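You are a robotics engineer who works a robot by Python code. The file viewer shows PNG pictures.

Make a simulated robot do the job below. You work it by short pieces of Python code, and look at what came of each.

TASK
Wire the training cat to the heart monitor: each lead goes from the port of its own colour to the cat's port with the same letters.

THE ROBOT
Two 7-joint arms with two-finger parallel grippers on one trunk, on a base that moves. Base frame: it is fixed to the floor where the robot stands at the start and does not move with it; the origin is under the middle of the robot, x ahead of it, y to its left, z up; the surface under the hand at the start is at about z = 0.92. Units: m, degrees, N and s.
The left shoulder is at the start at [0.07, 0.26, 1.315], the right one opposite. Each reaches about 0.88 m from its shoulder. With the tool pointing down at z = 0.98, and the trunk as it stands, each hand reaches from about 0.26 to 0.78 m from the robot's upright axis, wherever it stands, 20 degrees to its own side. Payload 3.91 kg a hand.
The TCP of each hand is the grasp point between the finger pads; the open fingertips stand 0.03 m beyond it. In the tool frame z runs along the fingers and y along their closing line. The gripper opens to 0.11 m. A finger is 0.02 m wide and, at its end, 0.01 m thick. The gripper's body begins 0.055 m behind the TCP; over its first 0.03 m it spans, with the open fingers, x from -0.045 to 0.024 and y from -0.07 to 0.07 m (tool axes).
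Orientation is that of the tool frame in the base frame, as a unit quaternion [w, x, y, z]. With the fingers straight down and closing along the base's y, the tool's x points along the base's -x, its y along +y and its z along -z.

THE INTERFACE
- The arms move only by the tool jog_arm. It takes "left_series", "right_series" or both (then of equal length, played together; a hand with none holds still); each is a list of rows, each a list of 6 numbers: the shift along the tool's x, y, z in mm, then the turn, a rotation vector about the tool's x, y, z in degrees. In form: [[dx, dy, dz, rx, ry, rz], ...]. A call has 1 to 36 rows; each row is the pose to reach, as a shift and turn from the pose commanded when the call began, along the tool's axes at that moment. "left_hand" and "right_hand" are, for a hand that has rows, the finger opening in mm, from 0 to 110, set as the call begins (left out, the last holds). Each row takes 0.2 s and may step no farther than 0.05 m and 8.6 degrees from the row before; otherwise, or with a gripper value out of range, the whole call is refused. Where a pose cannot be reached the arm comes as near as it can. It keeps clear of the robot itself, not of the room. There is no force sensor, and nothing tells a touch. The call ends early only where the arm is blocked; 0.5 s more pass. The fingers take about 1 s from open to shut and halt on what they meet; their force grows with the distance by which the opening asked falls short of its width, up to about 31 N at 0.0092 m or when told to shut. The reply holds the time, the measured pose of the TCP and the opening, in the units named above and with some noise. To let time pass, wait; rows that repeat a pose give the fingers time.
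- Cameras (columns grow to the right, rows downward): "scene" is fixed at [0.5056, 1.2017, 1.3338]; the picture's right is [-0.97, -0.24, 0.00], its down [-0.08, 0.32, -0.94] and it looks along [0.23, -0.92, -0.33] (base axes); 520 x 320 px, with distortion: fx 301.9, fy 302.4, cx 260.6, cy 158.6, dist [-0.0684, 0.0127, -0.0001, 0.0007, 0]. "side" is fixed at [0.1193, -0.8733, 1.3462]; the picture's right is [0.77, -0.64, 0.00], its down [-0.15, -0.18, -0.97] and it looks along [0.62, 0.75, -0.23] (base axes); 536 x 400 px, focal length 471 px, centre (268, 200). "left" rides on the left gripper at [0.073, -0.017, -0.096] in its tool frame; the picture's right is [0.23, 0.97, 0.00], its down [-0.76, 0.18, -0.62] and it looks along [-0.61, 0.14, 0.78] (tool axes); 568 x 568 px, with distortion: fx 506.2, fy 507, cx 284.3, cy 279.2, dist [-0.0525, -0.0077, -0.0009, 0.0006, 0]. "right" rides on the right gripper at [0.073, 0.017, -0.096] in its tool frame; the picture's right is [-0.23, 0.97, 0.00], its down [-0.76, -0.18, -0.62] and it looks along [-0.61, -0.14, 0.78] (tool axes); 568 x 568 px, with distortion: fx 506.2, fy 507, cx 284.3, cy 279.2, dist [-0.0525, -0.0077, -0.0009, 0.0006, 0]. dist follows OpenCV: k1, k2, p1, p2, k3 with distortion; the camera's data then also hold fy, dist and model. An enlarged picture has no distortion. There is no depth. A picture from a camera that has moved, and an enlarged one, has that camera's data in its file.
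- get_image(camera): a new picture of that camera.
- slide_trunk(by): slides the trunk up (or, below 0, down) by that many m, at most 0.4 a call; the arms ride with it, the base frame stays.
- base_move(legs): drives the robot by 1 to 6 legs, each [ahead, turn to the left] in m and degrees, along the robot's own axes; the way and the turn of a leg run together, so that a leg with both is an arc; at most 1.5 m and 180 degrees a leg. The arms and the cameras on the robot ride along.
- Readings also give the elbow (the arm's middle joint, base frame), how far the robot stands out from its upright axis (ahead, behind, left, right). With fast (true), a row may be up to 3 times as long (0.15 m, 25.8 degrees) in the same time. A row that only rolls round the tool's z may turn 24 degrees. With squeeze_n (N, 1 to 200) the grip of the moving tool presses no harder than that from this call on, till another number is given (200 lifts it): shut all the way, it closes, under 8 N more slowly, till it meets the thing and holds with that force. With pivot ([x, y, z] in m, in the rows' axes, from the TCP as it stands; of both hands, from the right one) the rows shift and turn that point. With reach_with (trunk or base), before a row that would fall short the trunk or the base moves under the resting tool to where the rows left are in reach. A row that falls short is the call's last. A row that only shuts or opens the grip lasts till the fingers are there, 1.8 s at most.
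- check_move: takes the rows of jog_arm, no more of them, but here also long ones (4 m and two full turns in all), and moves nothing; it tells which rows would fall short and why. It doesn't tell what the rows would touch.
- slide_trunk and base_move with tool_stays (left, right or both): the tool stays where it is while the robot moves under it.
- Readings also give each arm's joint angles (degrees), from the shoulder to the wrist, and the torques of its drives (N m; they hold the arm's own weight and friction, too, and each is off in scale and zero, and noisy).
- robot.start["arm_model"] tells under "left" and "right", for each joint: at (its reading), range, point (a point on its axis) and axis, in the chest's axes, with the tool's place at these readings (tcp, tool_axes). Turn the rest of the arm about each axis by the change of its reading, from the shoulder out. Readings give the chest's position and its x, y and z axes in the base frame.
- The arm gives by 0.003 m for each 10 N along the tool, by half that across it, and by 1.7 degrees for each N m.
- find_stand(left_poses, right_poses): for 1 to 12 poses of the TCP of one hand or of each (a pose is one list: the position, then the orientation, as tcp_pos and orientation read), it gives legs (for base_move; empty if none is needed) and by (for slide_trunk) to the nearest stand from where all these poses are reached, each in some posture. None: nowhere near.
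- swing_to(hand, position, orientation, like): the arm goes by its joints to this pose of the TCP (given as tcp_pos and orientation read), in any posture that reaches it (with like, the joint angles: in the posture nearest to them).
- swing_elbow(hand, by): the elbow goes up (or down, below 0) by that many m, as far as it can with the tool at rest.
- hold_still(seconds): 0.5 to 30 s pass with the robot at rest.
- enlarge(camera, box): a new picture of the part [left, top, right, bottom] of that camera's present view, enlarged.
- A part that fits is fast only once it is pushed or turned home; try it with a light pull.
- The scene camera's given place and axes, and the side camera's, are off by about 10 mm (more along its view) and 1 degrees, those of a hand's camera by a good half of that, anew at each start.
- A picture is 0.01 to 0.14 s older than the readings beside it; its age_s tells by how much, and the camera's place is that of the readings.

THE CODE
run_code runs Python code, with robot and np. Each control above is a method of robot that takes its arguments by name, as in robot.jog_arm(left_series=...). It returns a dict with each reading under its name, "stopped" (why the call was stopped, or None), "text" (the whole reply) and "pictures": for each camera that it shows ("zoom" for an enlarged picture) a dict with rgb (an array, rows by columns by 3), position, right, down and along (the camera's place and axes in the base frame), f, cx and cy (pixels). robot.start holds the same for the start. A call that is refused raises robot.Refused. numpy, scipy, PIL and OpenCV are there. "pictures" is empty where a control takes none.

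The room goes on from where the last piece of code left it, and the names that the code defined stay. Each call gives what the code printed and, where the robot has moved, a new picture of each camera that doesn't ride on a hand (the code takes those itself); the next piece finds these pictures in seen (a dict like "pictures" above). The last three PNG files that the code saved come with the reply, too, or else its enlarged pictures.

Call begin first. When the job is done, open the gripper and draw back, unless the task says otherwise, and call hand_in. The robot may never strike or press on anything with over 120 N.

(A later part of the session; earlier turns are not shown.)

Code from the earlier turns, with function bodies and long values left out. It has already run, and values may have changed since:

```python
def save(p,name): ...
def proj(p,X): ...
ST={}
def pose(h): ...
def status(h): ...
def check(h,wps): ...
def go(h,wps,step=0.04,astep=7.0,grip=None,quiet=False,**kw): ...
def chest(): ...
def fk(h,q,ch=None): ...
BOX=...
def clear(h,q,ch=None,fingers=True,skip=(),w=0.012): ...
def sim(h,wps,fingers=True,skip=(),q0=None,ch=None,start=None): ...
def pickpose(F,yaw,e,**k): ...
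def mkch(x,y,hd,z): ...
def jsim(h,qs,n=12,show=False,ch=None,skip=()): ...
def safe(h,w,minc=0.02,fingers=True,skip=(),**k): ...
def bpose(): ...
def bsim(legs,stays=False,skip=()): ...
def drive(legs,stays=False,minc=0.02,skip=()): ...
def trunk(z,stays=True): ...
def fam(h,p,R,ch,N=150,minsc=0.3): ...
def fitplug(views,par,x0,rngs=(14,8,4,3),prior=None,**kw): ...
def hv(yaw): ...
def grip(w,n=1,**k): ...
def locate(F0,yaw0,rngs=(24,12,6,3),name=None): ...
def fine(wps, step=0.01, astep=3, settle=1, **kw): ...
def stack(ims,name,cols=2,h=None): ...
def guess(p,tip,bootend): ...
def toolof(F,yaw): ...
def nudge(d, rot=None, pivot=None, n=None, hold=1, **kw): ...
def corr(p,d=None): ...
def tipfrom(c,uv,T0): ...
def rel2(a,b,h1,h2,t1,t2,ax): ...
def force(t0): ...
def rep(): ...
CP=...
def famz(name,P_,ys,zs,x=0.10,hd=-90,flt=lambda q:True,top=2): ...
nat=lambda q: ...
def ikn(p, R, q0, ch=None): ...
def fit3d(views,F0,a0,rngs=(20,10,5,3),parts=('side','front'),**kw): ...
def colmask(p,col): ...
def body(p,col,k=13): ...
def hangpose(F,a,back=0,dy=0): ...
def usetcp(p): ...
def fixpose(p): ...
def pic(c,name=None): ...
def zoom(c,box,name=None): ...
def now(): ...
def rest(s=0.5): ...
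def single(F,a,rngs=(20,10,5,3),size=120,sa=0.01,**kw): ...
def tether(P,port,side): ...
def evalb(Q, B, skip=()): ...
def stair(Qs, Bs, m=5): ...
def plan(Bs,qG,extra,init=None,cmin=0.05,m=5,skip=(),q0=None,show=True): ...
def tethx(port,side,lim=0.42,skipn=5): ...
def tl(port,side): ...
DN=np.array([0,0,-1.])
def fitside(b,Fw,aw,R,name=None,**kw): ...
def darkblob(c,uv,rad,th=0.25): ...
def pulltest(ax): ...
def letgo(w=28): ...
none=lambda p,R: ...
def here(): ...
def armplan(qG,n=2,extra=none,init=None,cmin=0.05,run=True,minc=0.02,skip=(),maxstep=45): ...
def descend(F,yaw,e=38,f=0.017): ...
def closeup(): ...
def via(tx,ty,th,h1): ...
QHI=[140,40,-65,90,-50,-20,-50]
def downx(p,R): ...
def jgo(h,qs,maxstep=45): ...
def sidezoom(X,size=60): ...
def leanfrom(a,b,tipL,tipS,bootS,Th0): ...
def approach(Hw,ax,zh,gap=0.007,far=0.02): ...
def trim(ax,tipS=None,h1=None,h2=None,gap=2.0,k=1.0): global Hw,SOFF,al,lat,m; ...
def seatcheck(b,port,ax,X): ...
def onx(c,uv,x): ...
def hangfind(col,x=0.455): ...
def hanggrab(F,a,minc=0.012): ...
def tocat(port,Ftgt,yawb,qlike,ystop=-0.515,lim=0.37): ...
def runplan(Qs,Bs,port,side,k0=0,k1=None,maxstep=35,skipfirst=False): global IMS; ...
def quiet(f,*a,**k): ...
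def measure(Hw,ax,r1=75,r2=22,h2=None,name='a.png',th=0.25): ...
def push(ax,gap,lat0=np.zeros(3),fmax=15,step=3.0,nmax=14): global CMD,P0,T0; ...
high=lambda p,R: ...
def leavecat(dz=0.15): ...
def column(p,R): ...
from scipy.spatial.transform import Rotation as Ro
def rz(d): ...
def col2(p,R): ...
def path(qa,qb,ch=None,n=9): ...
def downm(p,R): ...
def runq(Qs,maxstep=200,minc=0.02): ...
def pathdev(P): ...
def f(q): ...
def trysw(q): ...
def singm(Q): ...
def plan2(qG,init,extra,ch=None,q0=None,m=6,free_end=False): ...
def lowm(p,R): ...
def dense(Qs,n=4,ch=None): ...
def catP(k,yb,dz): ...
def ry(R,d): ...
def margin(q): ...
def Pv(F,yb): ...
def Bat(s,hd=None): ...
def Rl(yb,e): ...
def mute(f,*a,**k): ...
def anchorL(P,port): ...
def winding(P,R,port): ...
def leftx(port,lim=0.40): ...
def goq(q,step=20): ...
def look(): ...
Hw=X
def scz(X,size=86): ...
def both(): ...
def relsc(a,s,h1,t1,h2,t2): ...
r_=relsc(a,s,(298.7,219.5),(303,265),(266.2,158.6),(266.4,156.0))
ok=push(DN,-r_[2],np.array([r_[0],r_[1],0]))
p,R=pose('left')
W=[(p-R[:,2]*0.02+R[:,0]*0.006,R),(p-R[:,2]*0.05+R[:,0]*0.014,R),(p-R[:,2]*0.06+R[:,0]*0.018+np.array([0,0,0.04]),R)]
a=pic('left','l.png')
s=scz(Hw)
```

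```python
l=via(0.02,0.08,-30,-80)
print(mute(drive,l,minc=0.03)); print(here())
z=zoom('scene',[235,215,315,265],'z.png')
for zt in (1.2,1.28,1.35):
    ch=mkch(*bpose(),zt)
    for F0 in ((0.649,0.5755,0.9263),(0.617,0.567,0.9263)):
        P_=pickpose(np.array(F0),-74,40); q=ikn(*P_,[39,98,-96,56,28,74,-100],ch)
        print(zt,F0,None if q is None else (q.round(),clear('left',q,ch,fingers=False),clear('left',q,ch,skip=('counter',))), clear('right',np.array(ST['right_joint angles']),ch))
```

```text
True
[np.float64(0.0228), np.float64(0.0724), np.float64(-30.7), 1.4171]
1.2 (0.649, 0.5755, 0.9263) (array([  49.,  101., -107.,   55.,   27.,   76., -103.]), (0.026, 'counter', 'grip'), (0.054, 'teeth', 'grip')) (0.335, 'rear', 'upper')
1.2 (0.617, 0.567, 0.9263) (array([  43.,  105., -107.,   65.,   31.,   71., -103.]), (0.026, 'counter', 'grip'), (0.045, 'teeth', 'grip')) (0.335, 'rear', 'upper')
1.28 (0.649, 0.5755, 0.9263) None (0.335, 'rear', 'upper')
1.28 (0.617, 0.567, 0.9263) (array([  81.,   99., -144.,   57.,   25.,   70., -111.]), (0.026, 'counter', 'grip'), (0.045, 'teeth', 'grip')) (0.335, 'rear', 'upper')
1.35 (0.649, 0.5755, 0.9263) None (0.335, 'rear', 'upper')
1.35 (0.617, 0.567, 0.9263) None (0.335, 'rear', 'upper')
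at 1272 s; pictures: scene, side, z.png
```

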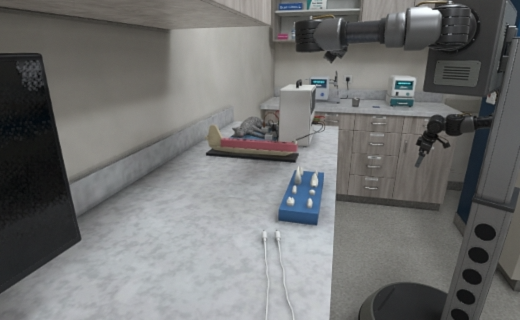

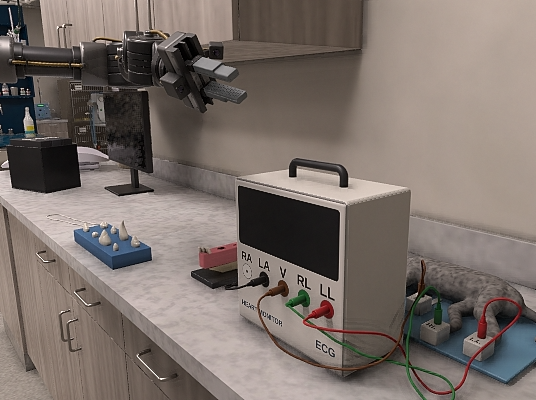

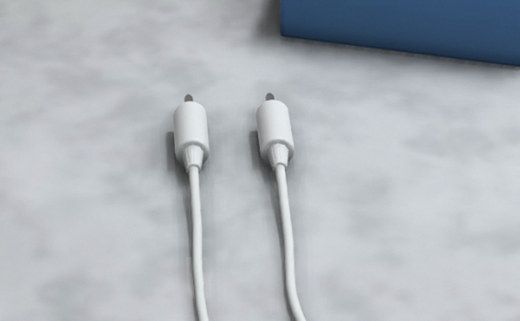

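```python
F0=np.array([0.617,0.567,0.9263]); P_=pickpose(F0,-74,40)
ch=mkch(*bpose(),1.2)
qG=ikn(P_[0]+np.array([-0.008,0.03,0.075]),P_[1],[43,105,-107,65,31,71,-103],ch); print(qG,clear('left',qG,ch))
try: armplan(qG,3,extra=lambda p,R: np.maximum(0,1.2-p[:,2])/0.01,minc=0.03)
except robot.Refused as ex: print(ex)
qa=np.array(ST['left_joint angles']); c=clear('left',qa,ch); print(c)
if c[0]>0.04 and np.linalg.norm(fk('left',qa,ch)[0]-fk('left',qG,ch)[0])<0.02:
    trunk(1.2,stays=False); grip(40); a=pic('left','l.png')
```

```text
[ 42.1638 111.1515 -99.8289  61.7604  29.6104  80.0836 -99.1638] (0.075, 'counter', 'grip')
cost 1.08 clear 0.045 handle self 0.233
    [ 87.  22. -86. 105. -16. -30. -31.] [ 0.51 -0.3   1.35]
    [ 76.  45. -87.  95.  -4.  -2. -48.] [ 0.69 -0.15  1.28]
    [ 66.  68. -88.  85.   8.  26. -66.] [0.79 0.09 1.22]
    [ 56.  91. -91.  74.  20.  53. -82.] [0.76 0.38 1.21]
    [  42.  111. -100.   62.   30.   80.  -99.] [0.6  0.63 1.24]
left p [0.6018 0.6311 1.2383] z [ 0.214 -0.735 -0.644] x [ 0.178 -0.619  0.765] w 0.0261 q [42.6, 110.6, -101.3, 60.7, 34.1, 80.1, -95.6] elbow [0.3371, 0.6125, 1.492] t 1279.1
(0.075, 'counter', 'grip')
chest [0.0231, 0.0741, 1.2012]
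left p [0.6005 0.632  1.0224] z [ 0.214 -0.735 -0.644] x [ 0.178 -0.619  0.765] w 0.0261 q [42.4, 110.8, -100.3, 61.2, 30.2, 80.1, -98.7] elbow [0.3344, 0.6148, 1.2781] t 1282.3
at 1283 s; pictures: scene, side, l.png
```

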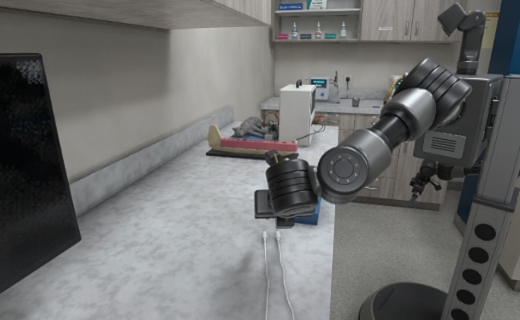

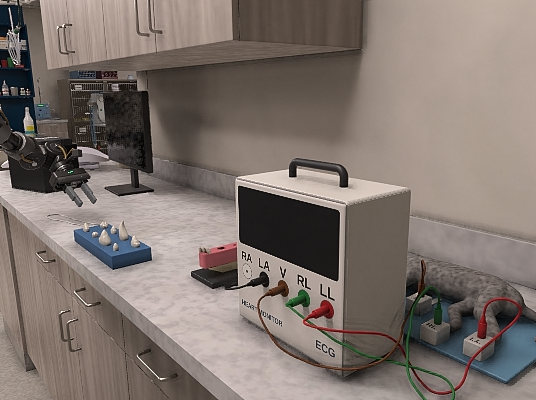

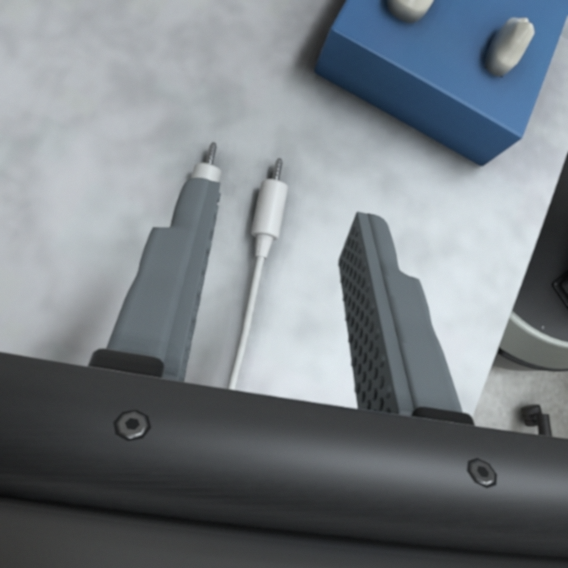

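```python
F0,y0=guess(corr(a),(280,159),(261,257)); print(F0,y0)
out=locate(F0,y0,rngs=(10,6,4,3),name='a.png'); print(out[:2])
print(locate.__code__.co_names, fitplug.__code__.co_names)
```

```text
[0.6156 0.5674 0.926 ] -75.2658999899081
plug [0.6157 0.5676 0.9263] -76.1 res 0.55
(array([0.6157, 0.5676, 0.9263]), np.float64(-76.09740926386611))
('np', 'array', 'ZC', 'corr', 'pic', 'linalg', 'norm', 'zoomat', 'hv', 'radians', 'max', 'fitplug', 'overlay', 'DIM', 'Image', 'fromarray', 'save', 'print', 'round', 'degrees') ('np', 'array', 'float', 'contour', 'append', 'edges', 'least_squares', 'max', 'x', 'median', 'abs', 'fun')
at 1283 s; pictures: a.png
```

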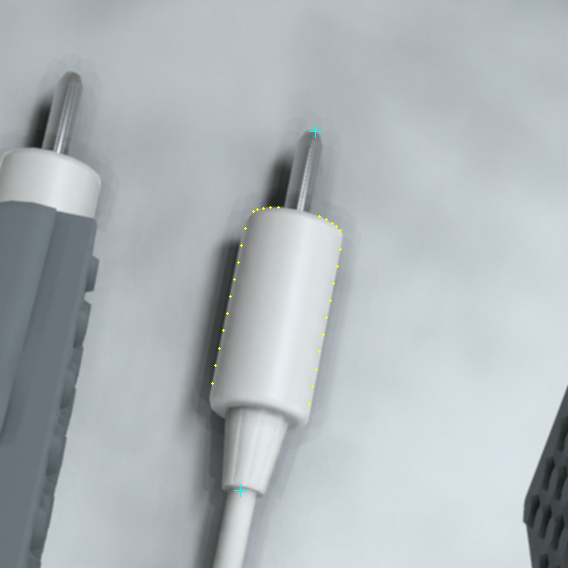

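```python
F,yaw=out[:2]; yaw=-75.6
grip(24)
P_=pickpose(F,yaw,40,f=0.0175)
sim('left',[(P_[0]+np.array([0,0,0.03]),P_[1]),P_])
print(safe('left',[(P_[0]+np.array([0,0,0.025]),P_[1])],minc=0.005,step=0.015))
F,yaw=locate(F,yaw,rngs=(12,6,4,3),name='a.png')[:2]
fine([pickpose(F+np.array([0,0,0.010]),yaw,40,f=0.0175)],step=0.008); rest(0.5)
F,yaw=locate(F,yaw,rngs=(12,6,4,3),name='a.png')[:2]
print(toolof(F,yaw))
zoom('left',[170,90,400,320],'z.png')
```

```text
sim: clear (0.0, 'counter', 'grip') err 0.0 margin 38 q [  43.  105. -107.   63.   32.   72. -103.]
sim: clear (0.025, 'counter', 'grip') err 0.0 margin 38 q [  39.  107. -102.   65.   32.   73. -102.]
left p [0.6075 0.5999 0.9739] z [ 0.185 -0.744 -0.642] x [ 0.157 -0.622  0.767] w 0.0244 q [38.2, 106.9, -101.6, 65.0, 32.6, 73.3, -101.5] elbow [0.3546, 0.609, 1.2599] t 1284.7
True
plug [0.6157 0.5668 0.9263] -75.5 res 0.42
fine err mm [-0.7 -1.1 -2.5] deg [-0.21  0.01 -0.04] w 0.0244
plug [0.6152 0.5666 0.9263] -75.8 res 0.69
ahead of corner 16.7 side 0.4 up -2.0 dyaw -0.4
(array([-0.0008, -0.0004,  0.0441]), array([0.6415, 0.0069, 0.7671]))
at 1286 s; pictures: scene, side, a.png, z.png
```

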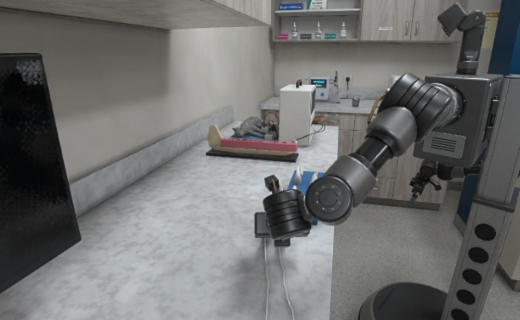

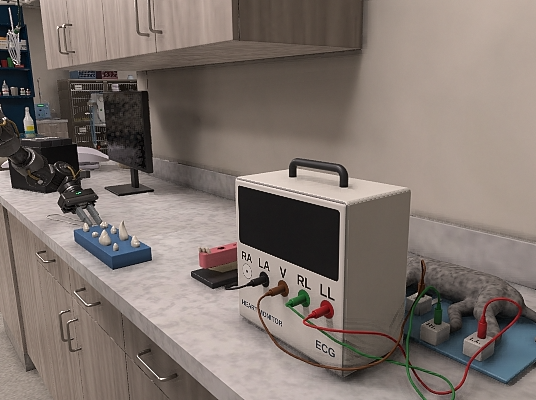

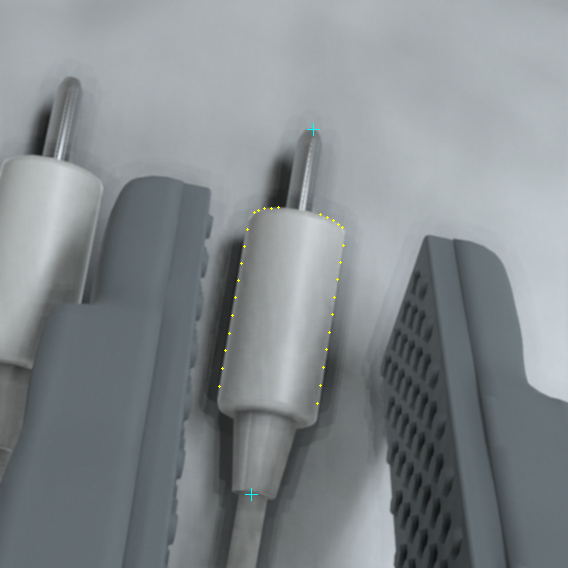

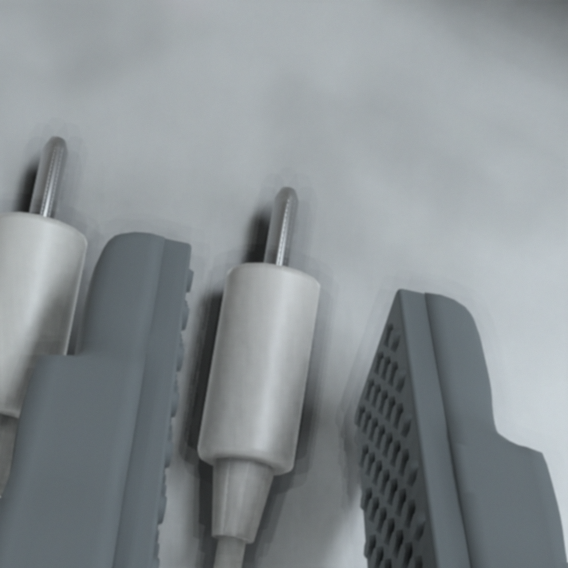

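```python
p,R=pose('left')
nudge(-hv(np.radians(yaw))*1.0+R[:,1]*1.0+np.array([0,0,-7.4]),n=3); rest(0.5)
F,yaw=locate(F,yaw,rngs=(10,6,4,3),name='a.png')[:2]
print(toolof(F,yaw))
```

```text
nudge [-1.2  0.7 -7.4] read [-0.2  1.2 -7.3] dtorque [ 0.5 -0.7 -0.2 -0.4 -0.1  0.   0. ] w 0.0244
plug [0.6162 0.5666 0.9263] -75.7 res 0.56
ahead of corner 18.0 side 1.2 up 5.4 dyaw -0.3
(array([ 0.0057, -0.0012,  0.0403]), array([0.6415, 0.0047, 0.7671]))
at 1288 s; pictures: scene, side, a.png
```

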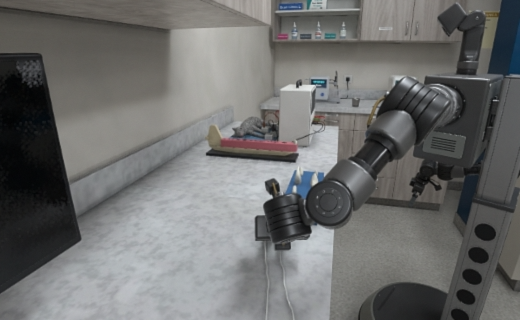

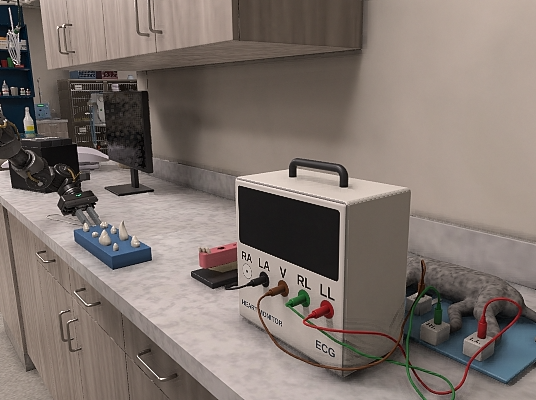

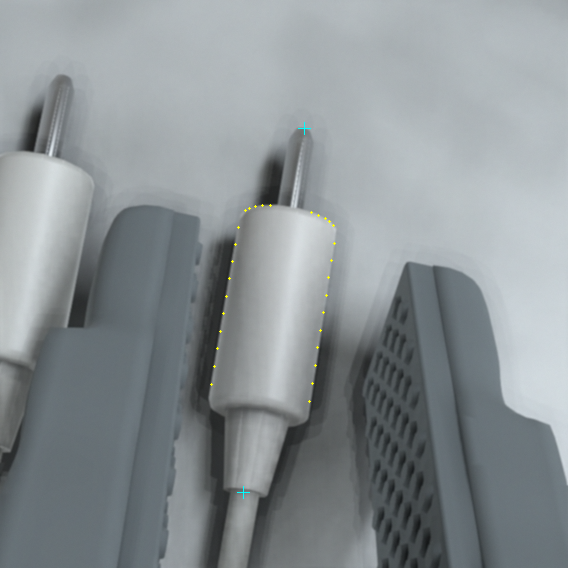

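```python
closeup()
p,R=pose('left')
print(safe('left',[(p+np.array([0,0.005,0.04]),R),(p+np.array([-0.01,0.02,0.11]),R)],minc=0.0,step=0.015))
pic('left','l.png')
print(clear('left',np.array(ST['left_joint angles']),mkch(*bpose(),1.42)))
def colw(p,R):
    z=p[:,2]; d=np.hypot(p[:,0]-0.59,p[:,1]-0.60); tol=np.interp(z,[1.2,1.6,1.72,1.85,1.92],[0.04,0.06,0.2,0.5,0.9])
    return np.r_[np.maximum(0,d-tol)/0.02,np.maximum(0,-np.diff(z))/0.01]
B=[*bpose(),1.42]
out=plan([B]*5,QHI,colw,cmin=0.06,show=False); Qs=out[0]
for q in Qs: 
    p_,R_=fk('left',q,mkch(*B))[:2]; print(q.round(),p_.round(2),R_[:,2].round(1),R_[:,0].round(1))
```

```text
0.0119
0.0115
sim: clear (0.04, 'counter', 'grip') err 0.0 margin 32 q [ 38. 115. -94.  65.  32.  81. -96.]
left p [0.5946 0.62   1.0601] z [ 0.193 -0.742 -0.641] x [ 0.162 -0.621  0.767] w 0.0113 q [37.3, 115.0, -94.3, 65.6, 32.3, 81.0, -95.7] elbow [0.3264, 0.6099, 1.3059] t 1293.4
True
(0.107, 'cab', 'grip')
cost 2.08 clear 0.058 cab self 0.225
[ 37. 115. -94.  66.  32.  81. -96.] [0.59 0.62 1.28] [ 0.2 -0.7 -0.6] [ 0.2 -0.6  0.8]
[  56.  125. -105.   88.   33.   49.  -83.] [0.61 0.59 1.3 ] [ 0.7 -0.7 -0.4] [ 0.3 -0.2  0.9]
[  78.  135. -109.  107.   32.   23.  -72.] [0.61 0.58 1.37] [ 0.9 -0.4  0. ] [0.1 0.3 1. ]
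[107. 135. -90. 117.  22.   5. -63.] [0.59 0.56 1.58] [ 0.8 -0.2  0.6] [-0.4  0.6  0.7]
[131.  90. -70. 111.  -7.  -9. -56.] [0.59 0.34 1.85] [ 0.4 -0.5  0.8] [-0.3  0.8  0.6]
[140.  40. -65.  90. -50. -20. -50.] [ 0.55 -0.    1.93] [ 0.5 -0.8  0.4] [-0.1  0.4  0.9]
at 1293 s; pictures: scene, side, l.png
```

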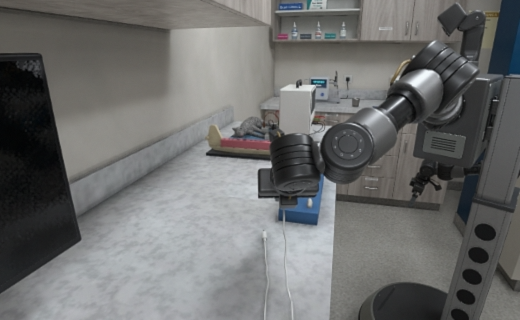

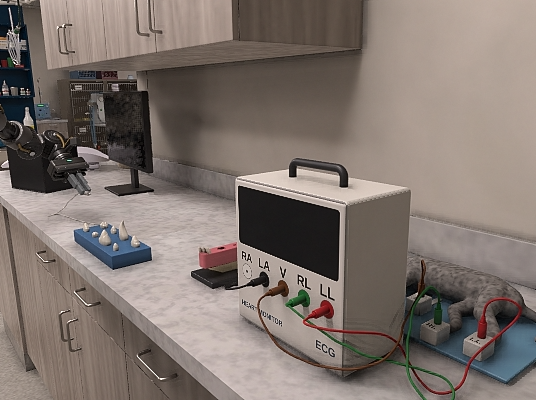

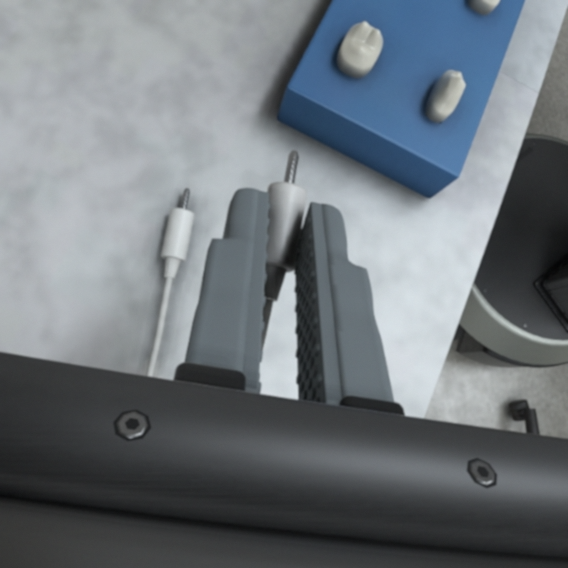

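```python
trunk(1.42,stays=False)
p,R=pose('left')
def Rp(yaw,el):
    h=hv(np.radians(yaw)); e=np.radians(el); z=np.cos(e)*h+np.sin(e)*np.array([0,0,1.]); x=-np.sin(e)*h+np.cos(e)*np.array([0,0,1.])
    return np.c_[x,np.cross(z,x),z]
for yw in (-70,-50):
    W=[(np.array([0.60,0.60,1.42]),Rp(-70,-15)),(np.array([0.61,0.58,1.58]),Rp(yw,5)),(np.array([0.61,0.55,1.74]),Rp(yw,20)),(np.array([0.60,0.35,1.82]),Rp(-55,25)),(np.array([0.58,0.15,1.88]),Rp(-55,25)),fk('left',QHI)[:2]]
    for i in range(1,7): sim('left',W[:i])
    check('left',W)
```

```text
chest [0.0234, 0.0736, 1.4166]
left p [0.5945 0.6209 1.2779] z [ 0.192 -0.744 -0.64 ] x [ 0.161 -0.62   0.768] w 0.0113 q [37.3, 115.4, -93.4, 65.7, 30.4, 81.4, -96.8] elbow [0.3256, 0.6111, 1.5234] t 1296.5
sim: clear (0.09, 'cab', 'grip') err 0.0 margin 25 q [ 68. 120. -84.  67.  16.  90. -82.]
sim: clear (0.082, 'cab', 'grip') err 0.0 margin 24 q [ 80. 115. -61.  65.   6.  87. -65.]
sim: clear (0.079, 'cab', 'grip') err 0.0 margin 24 q [ 67. 109. -28.  63.   3.  75. -51.]
sim: clear (0.079, 'cab', 'grip') err 0.0 margin 24 q [ 52. 118. -13. 101.   1.  20. -50.]
sim: clear (0.079, 'cab', 'grip') err 0.0 margin 11 q [ 19. 136.  13. 106.   8.  -6. -35.]
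sim: clear (0.079, 'cab', 'grip') err 0.0 margin 1 q [ -2. 146.  45.  93.  -9.  -8. -22.]
every row is in reach
sim: clear (0.09, 'cab', 'grip') err 0.0 margin 25 q [ 68. 120. -84.  67.  16.  90. -82.]
sim: clear (0.087, 'cab', 'grip') err 0.0 margin 19 q [ 76. 128. -67.  83.  11.  61. -66.]
sim: clear (0.087, 'cab', 'grip') err 0.0 margin 19 q [ 70. 122. -42.  79.   9.  51. -54.]
sim: clear (0.087, 'cab', 'grip') err 0.0 margin 19 q [ 50. 122. -16. 101.   8.  19. -47.]
sim: clear (0.087, 'cab', 'grip') err 0.0 margin 8 q [ 19. 139.  10. 106.  12.  -7. -34.]
sim: clear (0.087, 'cab', 'grip') err 0.0 margin 1 q [ -2. 146.  45.  93.  -9.  -8. -22.]
every row is in reach
at 1297 s; pictures: scene, side
```

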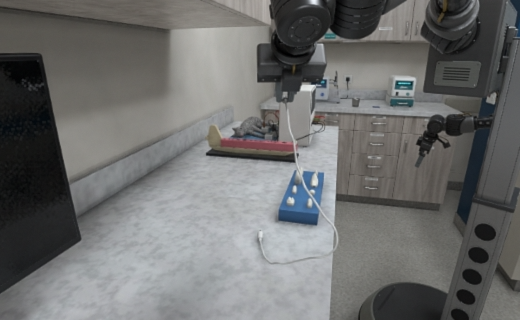

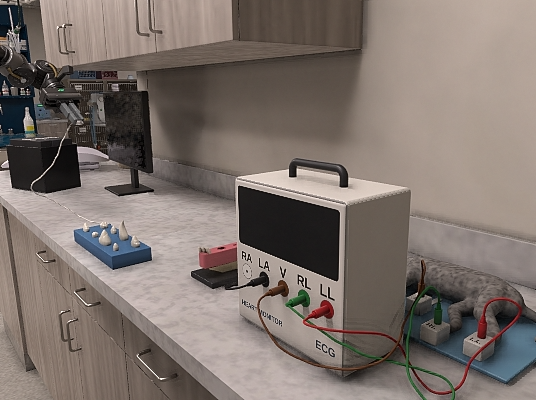

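```python
W=[(np.array([0.60,0.62,1.42]),Rp(-65,-15)),(np.array([0.61,0.61,1.58]),Rp(-55,5)),(np.array([0.60,0.59,1.75]),Rp(-48,22))]
ims=[]
for w in W:
    if not safe('left',[w],minc=0.04,step=0.015,astep=3): break
    ims.append(zoom('scene',[180,110,400,280])['rgb'])
rest(3)
stack(ims,'s.png',cols=3)
p,R=pose('left')
for pp,yw,el in (((0.60,0.45,1.78),-45,30),((0.58,0.3,1.82),-45,35),((0.58,0.15,1.85),-50,30)):
    print(pp); 
    for r_ in mute(fam,'left',np.array(pp),Rp(yw,el),chest(),N=50,minsc=0.3)[:5]: print('    ',r_)
```

```text
sim: clear (0.093, 'cab', 'grip') err 0.0 margin 26 q [ 69. 121. -85.  66.  16.  88. -81.]
left p [0.6001 0.6194 1.421 ] z [ 0.412 -0.872 -0.264] x [ 0.111 -0.239  0.965] w 0.0113 q [68.2, 121.4, -85.0, 66.4, 17.9, 87.5, -79.8] elbow [0.2523, 0.6376, 1.4846] t 1299.6
sim: clear (0.088, 'cab', 'grip') err 0.0 margin 24 q [ 77. 123. -66.  71.  11.  74. -64.]
left p [0.6111 0.6104 1.5791] z [ 0.57  -0.816  0.093] x [-0.052  0.077  0.996] w 0.0113 q [77.5, 122.9, -66.1, 70.8, 11.9, 73.6, -63.7] elbow [0.2367, 0.6373, 1.4663] t 1302.7
sim: clear (0.089, 'cab', 'grip') err 0.0 margin 24 q [ 70. 122. -42.  73.   9.  55. -53.]
left p [0.5993 0.5897 1.751 ] z [ 0.625 -0.687  0.369] x [-0.248  0.274  0.929] w 0.0113 q [69.6, 122.3, -41.4, 72.9, 9.6, 54.3, -52.6] elbow [0.2415, 0.631, 1.5025] t 1306.0
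(0.6, 0.45, 1.78)
     (2.2, 44, 0.202, [106.0, 102.0, -36.0, 100.0, -36.0, 16.0, -73.0], [0.35, 0.62, 1.42])
     (1.59, 32, 0.202, [81.0, 115.0, -34.0, 101.0, -9.0, 20.0, -62.0], [0.27, 0.63, 1.47])
     (1.4, 28, 0.202, [-6.0, 85.0, 94.0, 98.0, -56.0, 11.0, -80.0], [0.41, 0.59, 1.41])
     (1.36, 27, 0.202, [143.0, 97.0, -61.0, 99.0, -50.0, 13.0, -78.0], [0.39, 0.6, 1.41])
     (0.52, 10, 0.202, [68.0, 79.0, 35.0, 95.0, -74.0, 4.0, -86.0], [0.46, 0.55, 1.42])
(0.58, 0.3, 1.82)
     (1.4, 28, 0.215, [107.0, 84.0, -29.0, 116.0, -44.0, -13.0, -66.0], [0.45, 0.56, 1.46])
     (1.39, 28, 0.216, [130.0, 86.0, -55.0, 116.0, -39.0, -13.0, -65.0], [0.43, 0.57, 1.46])
     (1.38, 28, 0.216, [16.0, 94.0, 54.0, 116.0, -33.0, -12.0, -63.0], [0.41, 0.58, 1.47])
     (1.35, 27, 0.216, [52.0, 106.0, 3.0, 117.0, -14.0, -11.0, -59.0], [0.34, 0.61, 1.51])
     (1.3, 26, 0.17, [92.0, 74.0, -3.0, 115.0, -58.0, -16.0, -69.0], [0.49, 0.52, 1.45])
(0.58, 0.15, 1.85)
     (1.53, 31, 0.146, [122.0, 62.0, -44.0, 113.0, -53.0, -26.0, -61.0], [0.51, 0.46, 1.54])
     (1.49, 30, 0.202, [-29.0, 112.0, 94.0, 114.0, -35.0, -23.0, -56.0], [0.46, 0.51, 1.57])
     (1.46, 29, 0.212, [4.0, 118.0, 46.0, 115.0, -15.0, -21.0, -49.0], [0.39, 0.54, 1.61])
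     (0.87, 17, 0.212, [17.0, 130.0, 19.0, 115.0, 3.0, -21.0, -43.0], [0.32, 0.53, 1.66])
     (0.81, 16, 0.206, [154.0, 68.0, -90.0, 114.0, -34.0, -23.0, -55.0], [0.45, 0.51, 1.57])
at 1309 s; pictures: scene, side, s.png
```

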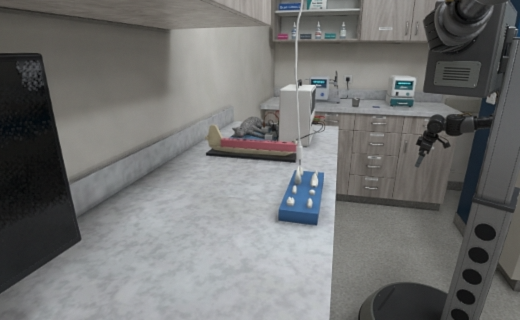

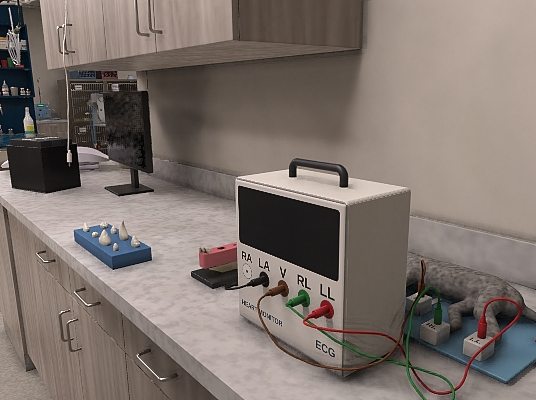

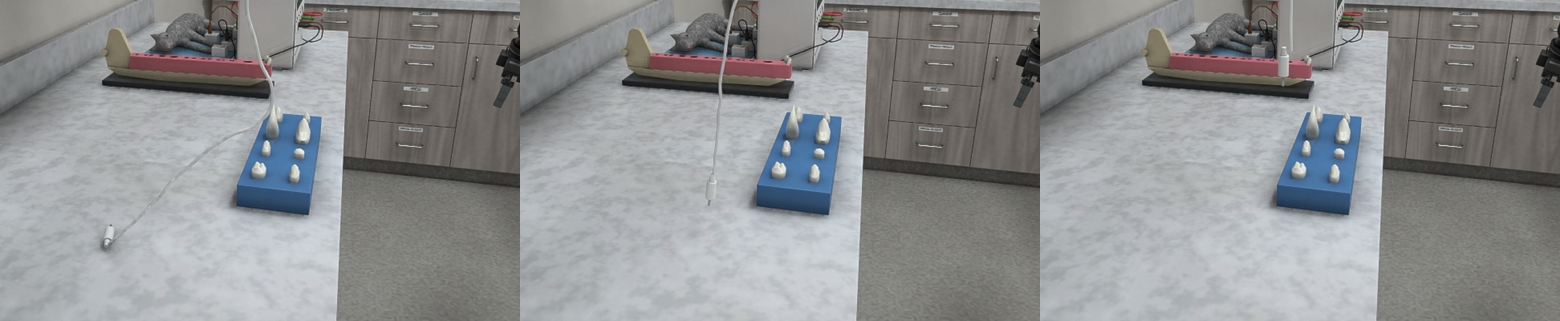

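```python
qa=np.array(ST['left_joint angles'])
def colh(p,R): return np.r_[np.maximum(0,p[:,0]-0.61)/0.015,np.maximum(0,1.75-p[:,2])/0.01,np.maximum(0,-np.diff(p[:,2]))/0.005]
Qs=plan2(np.array(QHI,float),[[105,108,-50,92,-10,28,-58],[130,75,-55,105,-35,-5,-56]],colh)
c=jsim('left',list(Qs[1:]))
if c>0.05:
    for q in Qs[1:]:
        ok=trysw(q)
        if not ok or np.abs(np.array(ST['left_joint angles'])-q).max()>25: print('dev/refused',q.round()); break
```

```text
cost 1.19 sing [0.75 0.6  0.73] xmax 0.61
   [ 70. 122. -41.  73.  10.  54. -53.] [0.6  0.59 1.75]
   [108.  96. -48.  80.   2.  44. -52.] [0.59 0.5  1.83]
   [124.  61. -53.  87. -23.  25. -51.] [0.56 0.16 1.92]
   [140.  40. -65.  90. -50. -20. -50.] [ 0.55 -0.    1.93]
jsim (0.063, 'cab', 'grip') self 0.229 lo [ 0.15 -0.04  1.35] hi [0.67 0.76 1.99]
left p [0.5853 0.4998 1.8306] z [ 0.137 -0.649  0.748] x [-0.258  0.706  0.66 ] w 0.0115 q [43.2, 113.8, -33.0, 71.3, 67.2, 29.1, -14.2] elbow [0.3279, 0.6016, 1.5413] t 1313.9
dev/refused [108.  96. -48.  80.   2.  44. -52.]
at 1314 s; pictures: scene, side
```

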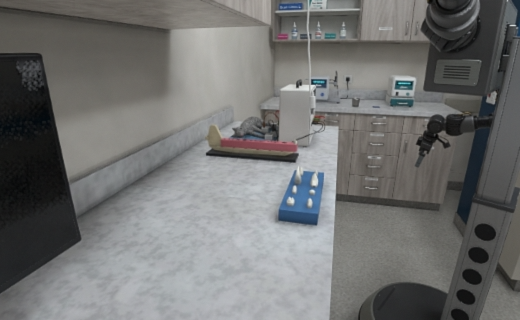

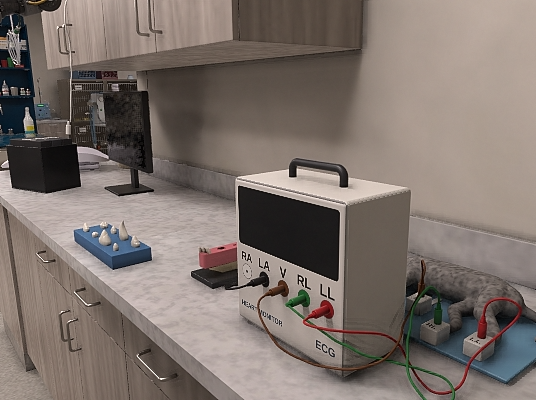

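```python
qa=np.array(ST['left_joint angles'])
for qb in ([75,60,-30,95,20,0,-30],[90,55,-35,100,0,-10,-35],[70,55,-20,100,20,-10,-25],[80,60,-20,110,10,-10,-30],[95,50,-30,100,10,0,-30]):
    W=dense([qa,np.array(qb,float)],8); print(qb,[w[0].round(2).tolist() for w in W[1::2]]); sim('left',W)
```

```text
[75, 60, -30, 95, 20, 0, -30] [[0.65, 0.5, 1.8], [0.71, 0.44, 1.78], [0.74, 0.35, 1.78], [0.72, 0.23, 1.81]]
sim: clear (-0.062, 'cab', 'grip') err 0.0 margin 18 q [ 75.  60. -29.  95.  19.   0. -30.]
[90, 55, -35, 100, 0, -10, -35] [[0.67, 0.5, 1.8], [0.73, 0.42, 1.79], [0.74, 0.28, 1.81], [0.66, 0.13, 1.86]]
sim: clear (-0.056, 'cab', 'grip') err 0.0 margin 18 q [ 89.  54. -32. 100.  -2. -10. -36.]
[70, 55, -20, 100, 20, -10, -25] [[0.65, 0.49, 1.8], [0.71, 0.44, 1.78], [0.74, 0.35, 1.79], [0.72, 0.25, 1.81]]
sim: clear (-0.059, 'cab', 'grip') err 0.0 margin 18 q [ 73.  58. -27. 100.  25. -11. -22.]
[80, 60, -20, 110, 10, -10, -30] [[0.64, 0.49, 1.82], [0.67, 0.42, 1.82], [0.65, 0.33, 1.84], [0.59, 0.24, 1.87]]
sim: clear (0.008, 'cab', 'grip') err 0.0 margin 13 q [ -8. 120.  18. 106.  71. -23.  -9.]
[95, 50, -30, 100, 10, 0, -30] [[0.65, 0.5, 1.81], [0.68, 0.42, 1.82], [0.66, 0.31, 1.86], [0.56, 0.18, 1.93]]
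sim: clear (-0.015, 'cab', 'grip') err 0.0 margin 18 q [ 96.  51. -32. 100.  11.  -0. -29.]
at 1314 s; pictures: none, as the robot has not moved
```

```python
def colh(p,R): return np.r_[np.maximum(0,p[:,0]-0.585)/0.01,np.maximum(0,1.77-p[:,2])/0.01]
for qE in ([100,58,-35,118,0,-15,-35],[110,55,-50,115,0,-10,-35]):
    qE=np.array(qE,float)
    Qs=plan2(qE,[[60,122,-35,105,45,10,-20],[85,95,-40,118,20,-10,-28]],colh)
    W=dense(list(Qs),5)
    for i in (5,8,10,12,15): sim('left',W[:i])
    check('left',W)
```

```text
cost 2.33 sing [0.68 0.58 0.59] xmax 0.59
   [ 43. 114. -33.  71.  67.  29. -14.] [0.58 0.5  1.83]
   [ 76. 136. -46.  87.  42.  -9. -21.] [0.39 0.71 1.9 ]
   [108.  84. -49. 104.  34. -47. -28.] [0.59 0.53 1.89]
   [100.  58. -35. 118.   0. -15. -35.] [0.48 0.15 1.89]
sim: clear (0.108, 'cab', 'grip') err 0.0 margin 7 q [ 71. 140. -51.  86.  49. -12. -16.]
sim: clear (0.108, 'cab', 'grip') err 0.0 margin 7 q [ 70. 115. -41.  96.  49. -38. -14.]
sim: clear (0.107, 'cab', 'grip') err 0.0 margin 7 q [ 37. 109.  -3. 103.  47. -55.  -7.]
sim: clear (0.107, 'cab', 'grip') err 0.0 margin 7 q [ 17. 121.   4. 107.  58. -44.  -8.]
sim: clear (0.107, 'cab', 'grip') err 0.0 margin 7 q [  2. 134.  12. 115.  71. -23. -19.]
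every row is in reach
cost 2.38 sing [0.68 0.58 0.59] xmax 0.59
   [ 43. 114. -33.  71.  67.  29. -14.] [0.58 0.5  1.83]
   [ 78. 137. -48.  88.  41. -11. -21.] [0.39 0.72 1.89]
   [110.  82. -48. 104.  29. -48. -28.] [0.58 0.51 1.9 ]
   [110.  55. -50. 115.   0. -10. -35.] [0.46 0.07 1.88]
sim: clear (0.108, 'cab', 'grip') err 0.0 margin 7 q [ 72. 140. -53.  87.  48. -14. -16.]
sim: clear (0.108, 'cab', 'grip') err 0.0 margin 7 q [ 69. 115. -40.  96.  47. -39. -13.]
sim: clear (0.108, 'cab', 'grip') err 0.0 margin 7 q [ 34. 112.  -1. 103.  44. -56.  -2.]
sim: clear (0.105, 'cab', 'grip') err 0.0 margin 7 q [ 13. 125.   6. 106.  58. -43.  -6.]
sim: clear (0.105, 'cab', 'grip') err 0.0 margin 5 q [ -2. 142.  14. 112.  70. -19. -16.]
every row is in reach
at 1319 s; pictures: scene, side
```

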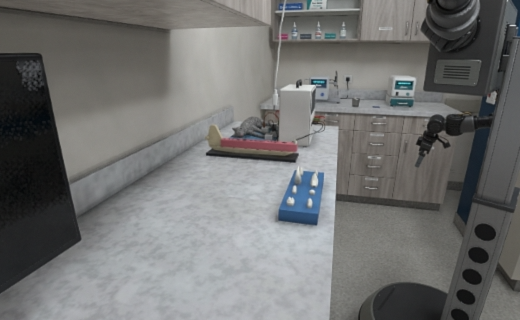

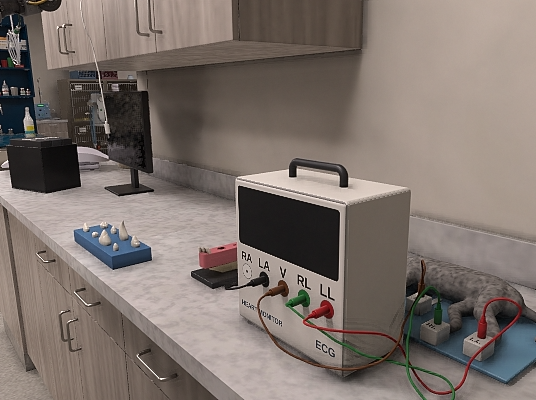

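```python
rest(8)
qb=np.array([40,128,-18,122,33,-36,-12.]); w=fk('left',qb)[:2]; print(w[0])
print(safe('left',[w],minc=0.05,step=0.012,astep=3))
rest(4)
for tgt in ((-0.22,-0.04,-45),(-0.2,-0.06,-45)):
    for h1 in (-88,-100,-120):
        l=via(*tgt,h1); print(tgt,h1,np.round(l,3).tolist(),end=' '); bsim(l)
l=[[-0.1,0]]; bsim(l)
```

```text
[0.5699 0.3219 1.8453]
sim: clear (0.101, 'cab', 'grip') err 0.0 margin 10 q [ 35. 137. -25. 122.  45. -37.  -9.]
left p [0.5696 0.322  1.8459] z [ 0.542 -0.302  0.784] x [0.054 0.944 0.326] w 0.0115 q [37.8, 132.6, -21.3, 121.5, 38.8, -36.2, -10.5] elbow [0.2499, 0.5748, 1.6316] t 1333.4
True
(-0.22, -0.04, -45) -88 [[0.0, -57.3], [0.368, 0.0], [0.0, 43.0], [-0.362, 0.0]] bsim (0.06, 'cab', 'grip', 'L', -63) end [ -0.22  -0.04 -45.  ] err 0 q [ 38. 133. -21. 122.  39. -36. -10.]
(-0.22, -0.04, -45) -100 [[0.0, -69.3], [0.307, 0.0], [0.0, 55.0], [-0.268, 0.0]] bsim (0.06, 'cab', 'grip', 'L', -68) end [ -0.22  -0.04 -45.  ] err 0 q [ 38. 133. -21. 122.  39. -36. -10.]
(-0.22, -0.04, -45) -120 [[0.0, -89.3], [0.26, 0.0], [0.0, 75.0], [-0.16, 0.0]] bsim (0.049, 'rear', 'grip', 'R', -89) end [ -0.22  -0.04 -45.  ] err 0 q [ 38. 133. -21. 122.  39. -36. -10.]
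(-0.2, -0.06, -45) -88 [[0.0, -57.3], [0.368, 0.0], [0.0, 43.0], [-0.333, 0.0]] bsim (0.06, 'cab', 'grip', 'L', -63) end [ -0.2   -0.06 -45.  ] err 0 q [ 38. 133. -21. 122.  39. -36. -10.]
(-0.2, -0.06, -45) -100 [[0.0, -69.3], [0.307, 0.0], [0.0, 55.0], [-0.24, 0.0]] bsim (0.06, 'cab', 'grip', 'L', -68) end [ -0.2   -0.06 -45.  ] err 0 q [ 38. 133. -21. 122.  39. -36. -10.]
(-0.2, -0.06, -45) -120 [[0.0, -89.3], [0.26, 0.0], [0.0, 75.0], [-0.131, 0.0]] bsim (0.049, 'rear', 'grip', 'R', -89) end [ -0.2   -0.06 -45.  ] err 0 q [ 38. 133. -21. 122.  39. -36. -10.]
bsim (-0.002, 'caster') end [ -0.063   0.123 -30.7  ] err 0 q [ 38. 133. -21. 122.  39. -36. -10.]
at 1338 s; pictures: scene, side
```

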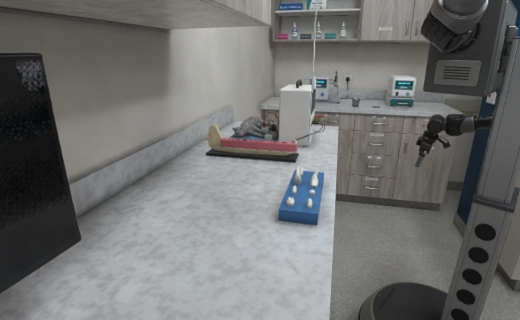

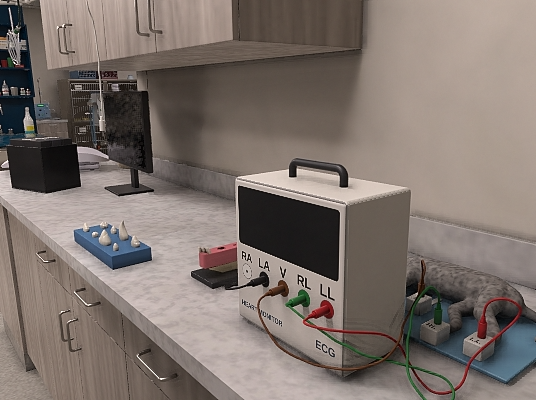

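```python
p,R=pose('left')
w=(np.array([0.525,0.29,1.90]),R@Ro.from_euler('y',12,degrees=True).as_matrix())
ok=safe('left',[w],minc=0.05,step=0.01,astep=3)
rest(5)
l=via(-0.21,-0.05,-45,-116); print(np.round(l,3).tolist())
if ok:
    print(drive(l[:2],minc=0.03)); rest(2)
    print(drive(l[2:],minc=0.03))
```

```text
sim: clear (0.152, 'cab', 'grip') err 0.0 margin 1 q [ 32. 146.  -8. 123.  24. -59.   8.]
left p [0.5258 0.2895 1.8994] z [ 0.542 -0.098  0.835] x [-0.054  0.987  0.151] w 0.0114 q [32.4, 133.9, 3.5, 123.4, 13.4, -58.8, 2.5] elbow [0.2546, 0.5525, 1.6593] t 1342.3
[[0.0, -85.3], [0.266, 0.0], [0.0, 71.0], [-0.165, 0.0]]
legs [[0.0, -85.3], [0.266, 0.0]]
bsim (0.08, 'caster') end [  -0.094   -0.166 -116.   ] err 0 q [ 32. 134.   4. 123.  13. -59.   2.]
base [  -0.0996   -0.1606 -117.5   ] [-0.0976, -0.1548, 1.4184]
left p [ 0.1451 -0.6445  1.9007] z [-0.067 -0.545  0.836] x [0.983 0.109 0.151] w 0.0115 q [32.5, 133.7, 3.5, 123.4, 13.3, -58.6, 2.3] elbow [0.3944, -0.3648, 1.6593] t 1353.1
True
legs [[0.0, 71.0], [-0.165, 0.0]]
bsim (0.046, 'rear', 'grip', 'R', -92) end [ -0.213  -0.041 -46.5  ] err 0 q [ 32. 134.   4. 123.  13. -59.   2.]
base [ -0.2158  -0.0412 -46.    ] [-0.2111, -0.0429, 1.4201]
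left p [0.3308 0.032  1.8997] z [ 0.5   -0.236  0.833] x [0.203 0.967 0.152] w 0.0114 q [32.5, 133.6, 3.5, 123.5, 13.5, -58.7, 2.1] elbow [0.1362, 0.3619, 1.6581] t 1360.1
True
at 1360 s; pictures: scene, side
```

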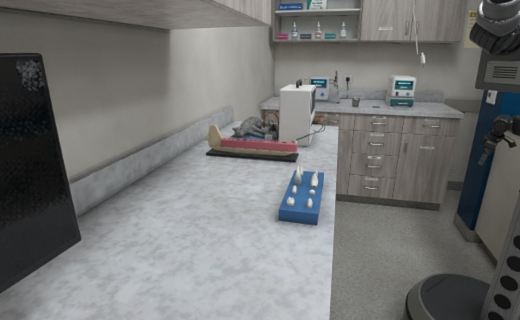

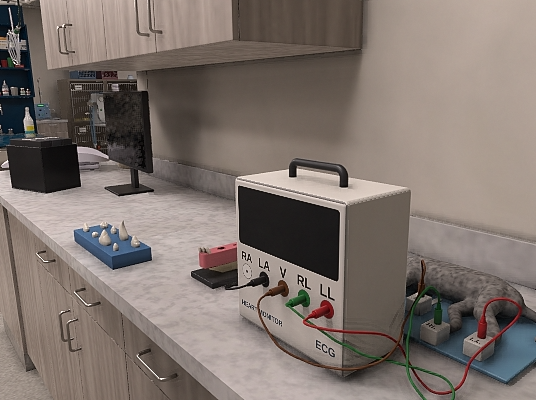

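```python
rest(15)
qa=np.array(ST['left_joint angles'])
W=dense([qa,[45,105,-8,134,15,-42,-10],[45,66,-8,137,0,-42,-22],[45,50,-20,133,0,-42,-25],[48,45,-50,130,0,-50,-28],qE:=np.array([55,50,-75,130,0,-58,-32.])],3)
for i in range(1,len(W)+1):
    print(np.round(W[i-1][0],2),end=' '); sim('left',W[:i])
check('left',W)
```

```text
[0.35 0.04 1.86] sim: clear (0.345, 'cab', 'grip') err 0.0 margin 17 q [ 37. 126.  -2. 127.  16. -53.  -1.]
[0.36 0.03 1.81] sim: clear (0.334, 'cab', 'grip') err 0.0 margin 14 q [ 40. 118.  -7. 130.  19. -48.  -6.]
[0.36 0.   1.78] sim: clear (0.331, 'cab', 'grip') err 0.0 margin 10 q [ 42. 110. -11. 134.  23. -42. -10.]
[ 0.38 -0.03  1.73] sim: clear (0.304, 'cab', 'grip') err 0.0 margin 9 q [ 33. 102.  -8. 135.  26. -42. -15.]
[ 0.39 -0.07  1.69] sim: clear (0.29, 'cab', 'grip') err 0.0 margin 8 q [  6. 102.   7. 136.  40. -41. -21.]
[ 0.39 -0.12  1.65] sim: clear (0.289, 'cab', 'grip') err 0.0 margin 6 q [-20. 110.  17. 138.  61. -40. -29.]
[ 0.39 -0.15  1.62] sim: clear (0.287, 'cab', 'grip') err 0.0 margin 6 q [-32. 115.  21. 136.  68. -40. -28.]
[ 0.39 -0.19  1.59] sim: clear (0.287, 'cab', 'grip') err 0.0 margin 6 q [-42. 120.  24. 135.  74. -41. -27.]
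[ 0.39 -0.23  1.56] sim: clear (0.287, 'cab', 'grip') err 0.0 margin 6 q [-50. 126.  27. 133.  78. -42. -26.]
[ 0.37 -0.28  1.5 ] sim: clear (0.281, 'cab', 'upper') err 0.0 margin 6 q [-57. 133.  28. 132.  77. -45. -25.]
[ 0.35 -0.32  1.43] sim: clear (0.261, 'mon', 'grip') err 0.0 margin 3 q [-63. 139.  27. 131.  75. -48. -24.]
[ 0.32 -0.34  1.36] sim: clear (0.248, 'mon', 'grip') err 0.0062 margin 1 q [-65. 146.  25. 129.  69. -51. -18.]
[ 0.31 -0.35  1.32] sim: clear (0.242, 'mon', 'grip') err 0.0141 margin 1 q [-65. 146.  25. 130.  56. -53. -13.]
[ 0.3  -0.34  1.27] sim: clear (0.235, 'mon', 'grip') err 0.0221 margin 1 q [-65. 146.  25. 130.  43. -54.  -8.]
[ 0.3  -0.32  1.22] sim: clear (0.229, 'mon', 'grip') err 0.0304 margin 1 q [-65. 146.  25. 131.  31. -55.  -3.]
every row is in reach
at 1380 s; pictures: scene, side
```

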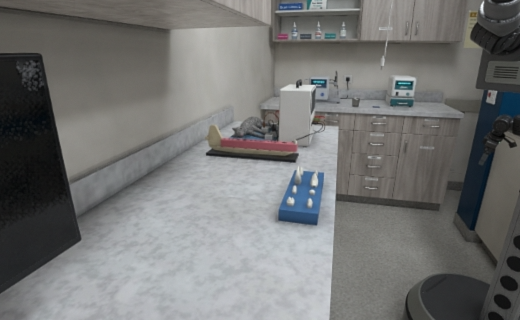

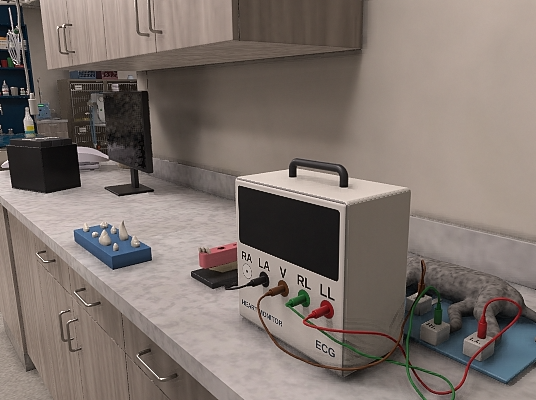

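```python
W=dense([qa,[42,111,-30,133,40,-38,-17],[46,85,-42,138,22,-46,-22],[46,60,-42,136,5,-50,-26],[48,46,-55,131,0,-52,-28],qE],3)
for i in range(1,len(W)+1):
    print(np.round(W[i-1][0],2),end=' '); sim('left',W[:i])
check('left',W)
```

```text
[0.38 0.04 1.84] sim: clear (0.321, 'cab', 'grip') err 0.0 margin 17 q [ 36. 123.  -5. 127.  18. -52.  -5.]
[0.41 0.03 1.77] sim: clear (0.291, 'cab', 'grip') err 0.0 margin 14 q [ 43. 113. -16. 130.  23. -45. -11.]
[0.42 0.01 1.71] sim: clear (0.28, 'cab', 'grip') err 0.0 margin 11 q [ 48. 108. -31. 133.  34. -38. -17.]
[ 0.44 -0.03  1.65] sim: clear (0.256, 'cab', 'grip') err 0.0 margin 9 q [ 44. 102. -34. 135.  34. -41. -19.]
[ 0.45 -0.07  1.58] sim: clear (0.256, 'cab', 'grip') err 0.0 margin 8 q [ 41.  94. -35. 136.  29. -43. -20.]
[ 0.44 -0.12  1.52] sim: clear (0.256, 'cab', 'grip') err 0.0 margin 6 q [ 41.  84. -36. 138.  21. -46. -22.]
[ 0.43 -0.16  1.49] sim: clear (0.256, 'cab', 'grip') err 0.0 margin 6 q [ 44.  76. -39. 137.  15. -47. -23.]
[ 0.41 -0.21  1.46] sim: clear (0.256, 'cab', 'grip') err 0.0 margin 6 q [ 46.  68. -42. 137.  10. -49. -25.]
[ 0.38 -0.25  1.43] sim: clear (0.24, 'teeth', 'upper') err 0.0 margin 6 q [ 48.  61. -45. 136.   7. -50. -26.]
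[ 0.36 -0.28  1.39] sim: clear (0.223, 'teeth', 'upper') err 0.0 margin 6 q [ 48.  56. -48. 134.   4. -51. -27.]
[ 0.34 -0.31  1.36] sim: clear (0.212, 'teeth', 'upper') err 0.0 margin 6 q [ 48.  51. -51. 133.   2. -51. -27.]
[ 0.3  -0.34  1.33] sim: clear (0.207, 'teeth', 'upper') err 0.0 margin 6 q [ 48.  46. -54. 131.  -0. -52. -28.]
[ 0.3  -0.34  1.29] sim: clear (0.205, 'teeth', 'upper') err 0.0 margin 6 q [ 47.  46. -57. 131.  -3. -54. -30.]
[ 0.3  -0.33  1.26] sim: clear (0.203, 'teeth', 'upper') err 0.0 margin 6 q [ 47.  47. -59. 130.  -6. -56. -31.]
[ 0.3  -0.32  1.22] sim: clear (0.201, 'teeth', 'upper') err 0.0 margin 6 q [ 46.  48. -61. 130.  -9. -58. -33.]
every row is in reach
at 1383 s; pictures: scene, side
```

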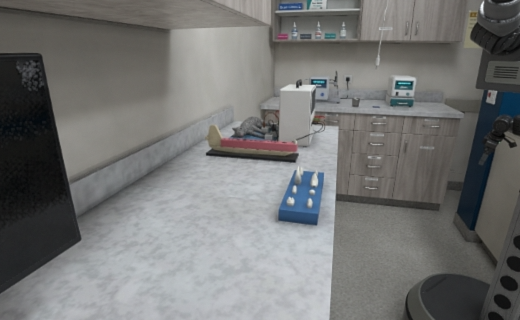

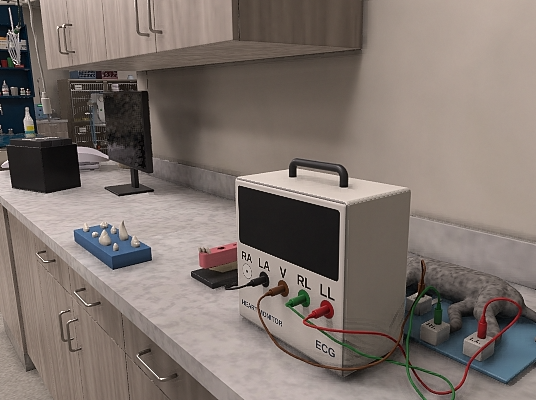

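```python
rest(20)
go('left',W[:3],step=0.012,astep=3); rest(4)
go('left',W[3:9],step=0.015,astep=3)
```

```text
left p [0.4151 0.0099 1.7126] z [ 0.535 -0.495  0.685] x [0.582 0.803 0.125] w 0.0115 q [50.7, 106.5, -31.9, 133.5, 31.8, -38.8, -16.8] elbow [0.2469, 0.3857, 1.4965] t 1409.3
left p [ 0.3817 -0.2508  1.4288] z [ 0.48  -0.863  0.156] x [0.872 0.489 0.016] w 0.0115 q [47.3, 61.4, -43.8, 135.9, 5.3, -49.2, -24.6] elbow [0.3654, 0.2, 1.2995] t 1419.9
at 1420 s; pictures: scene, side
```

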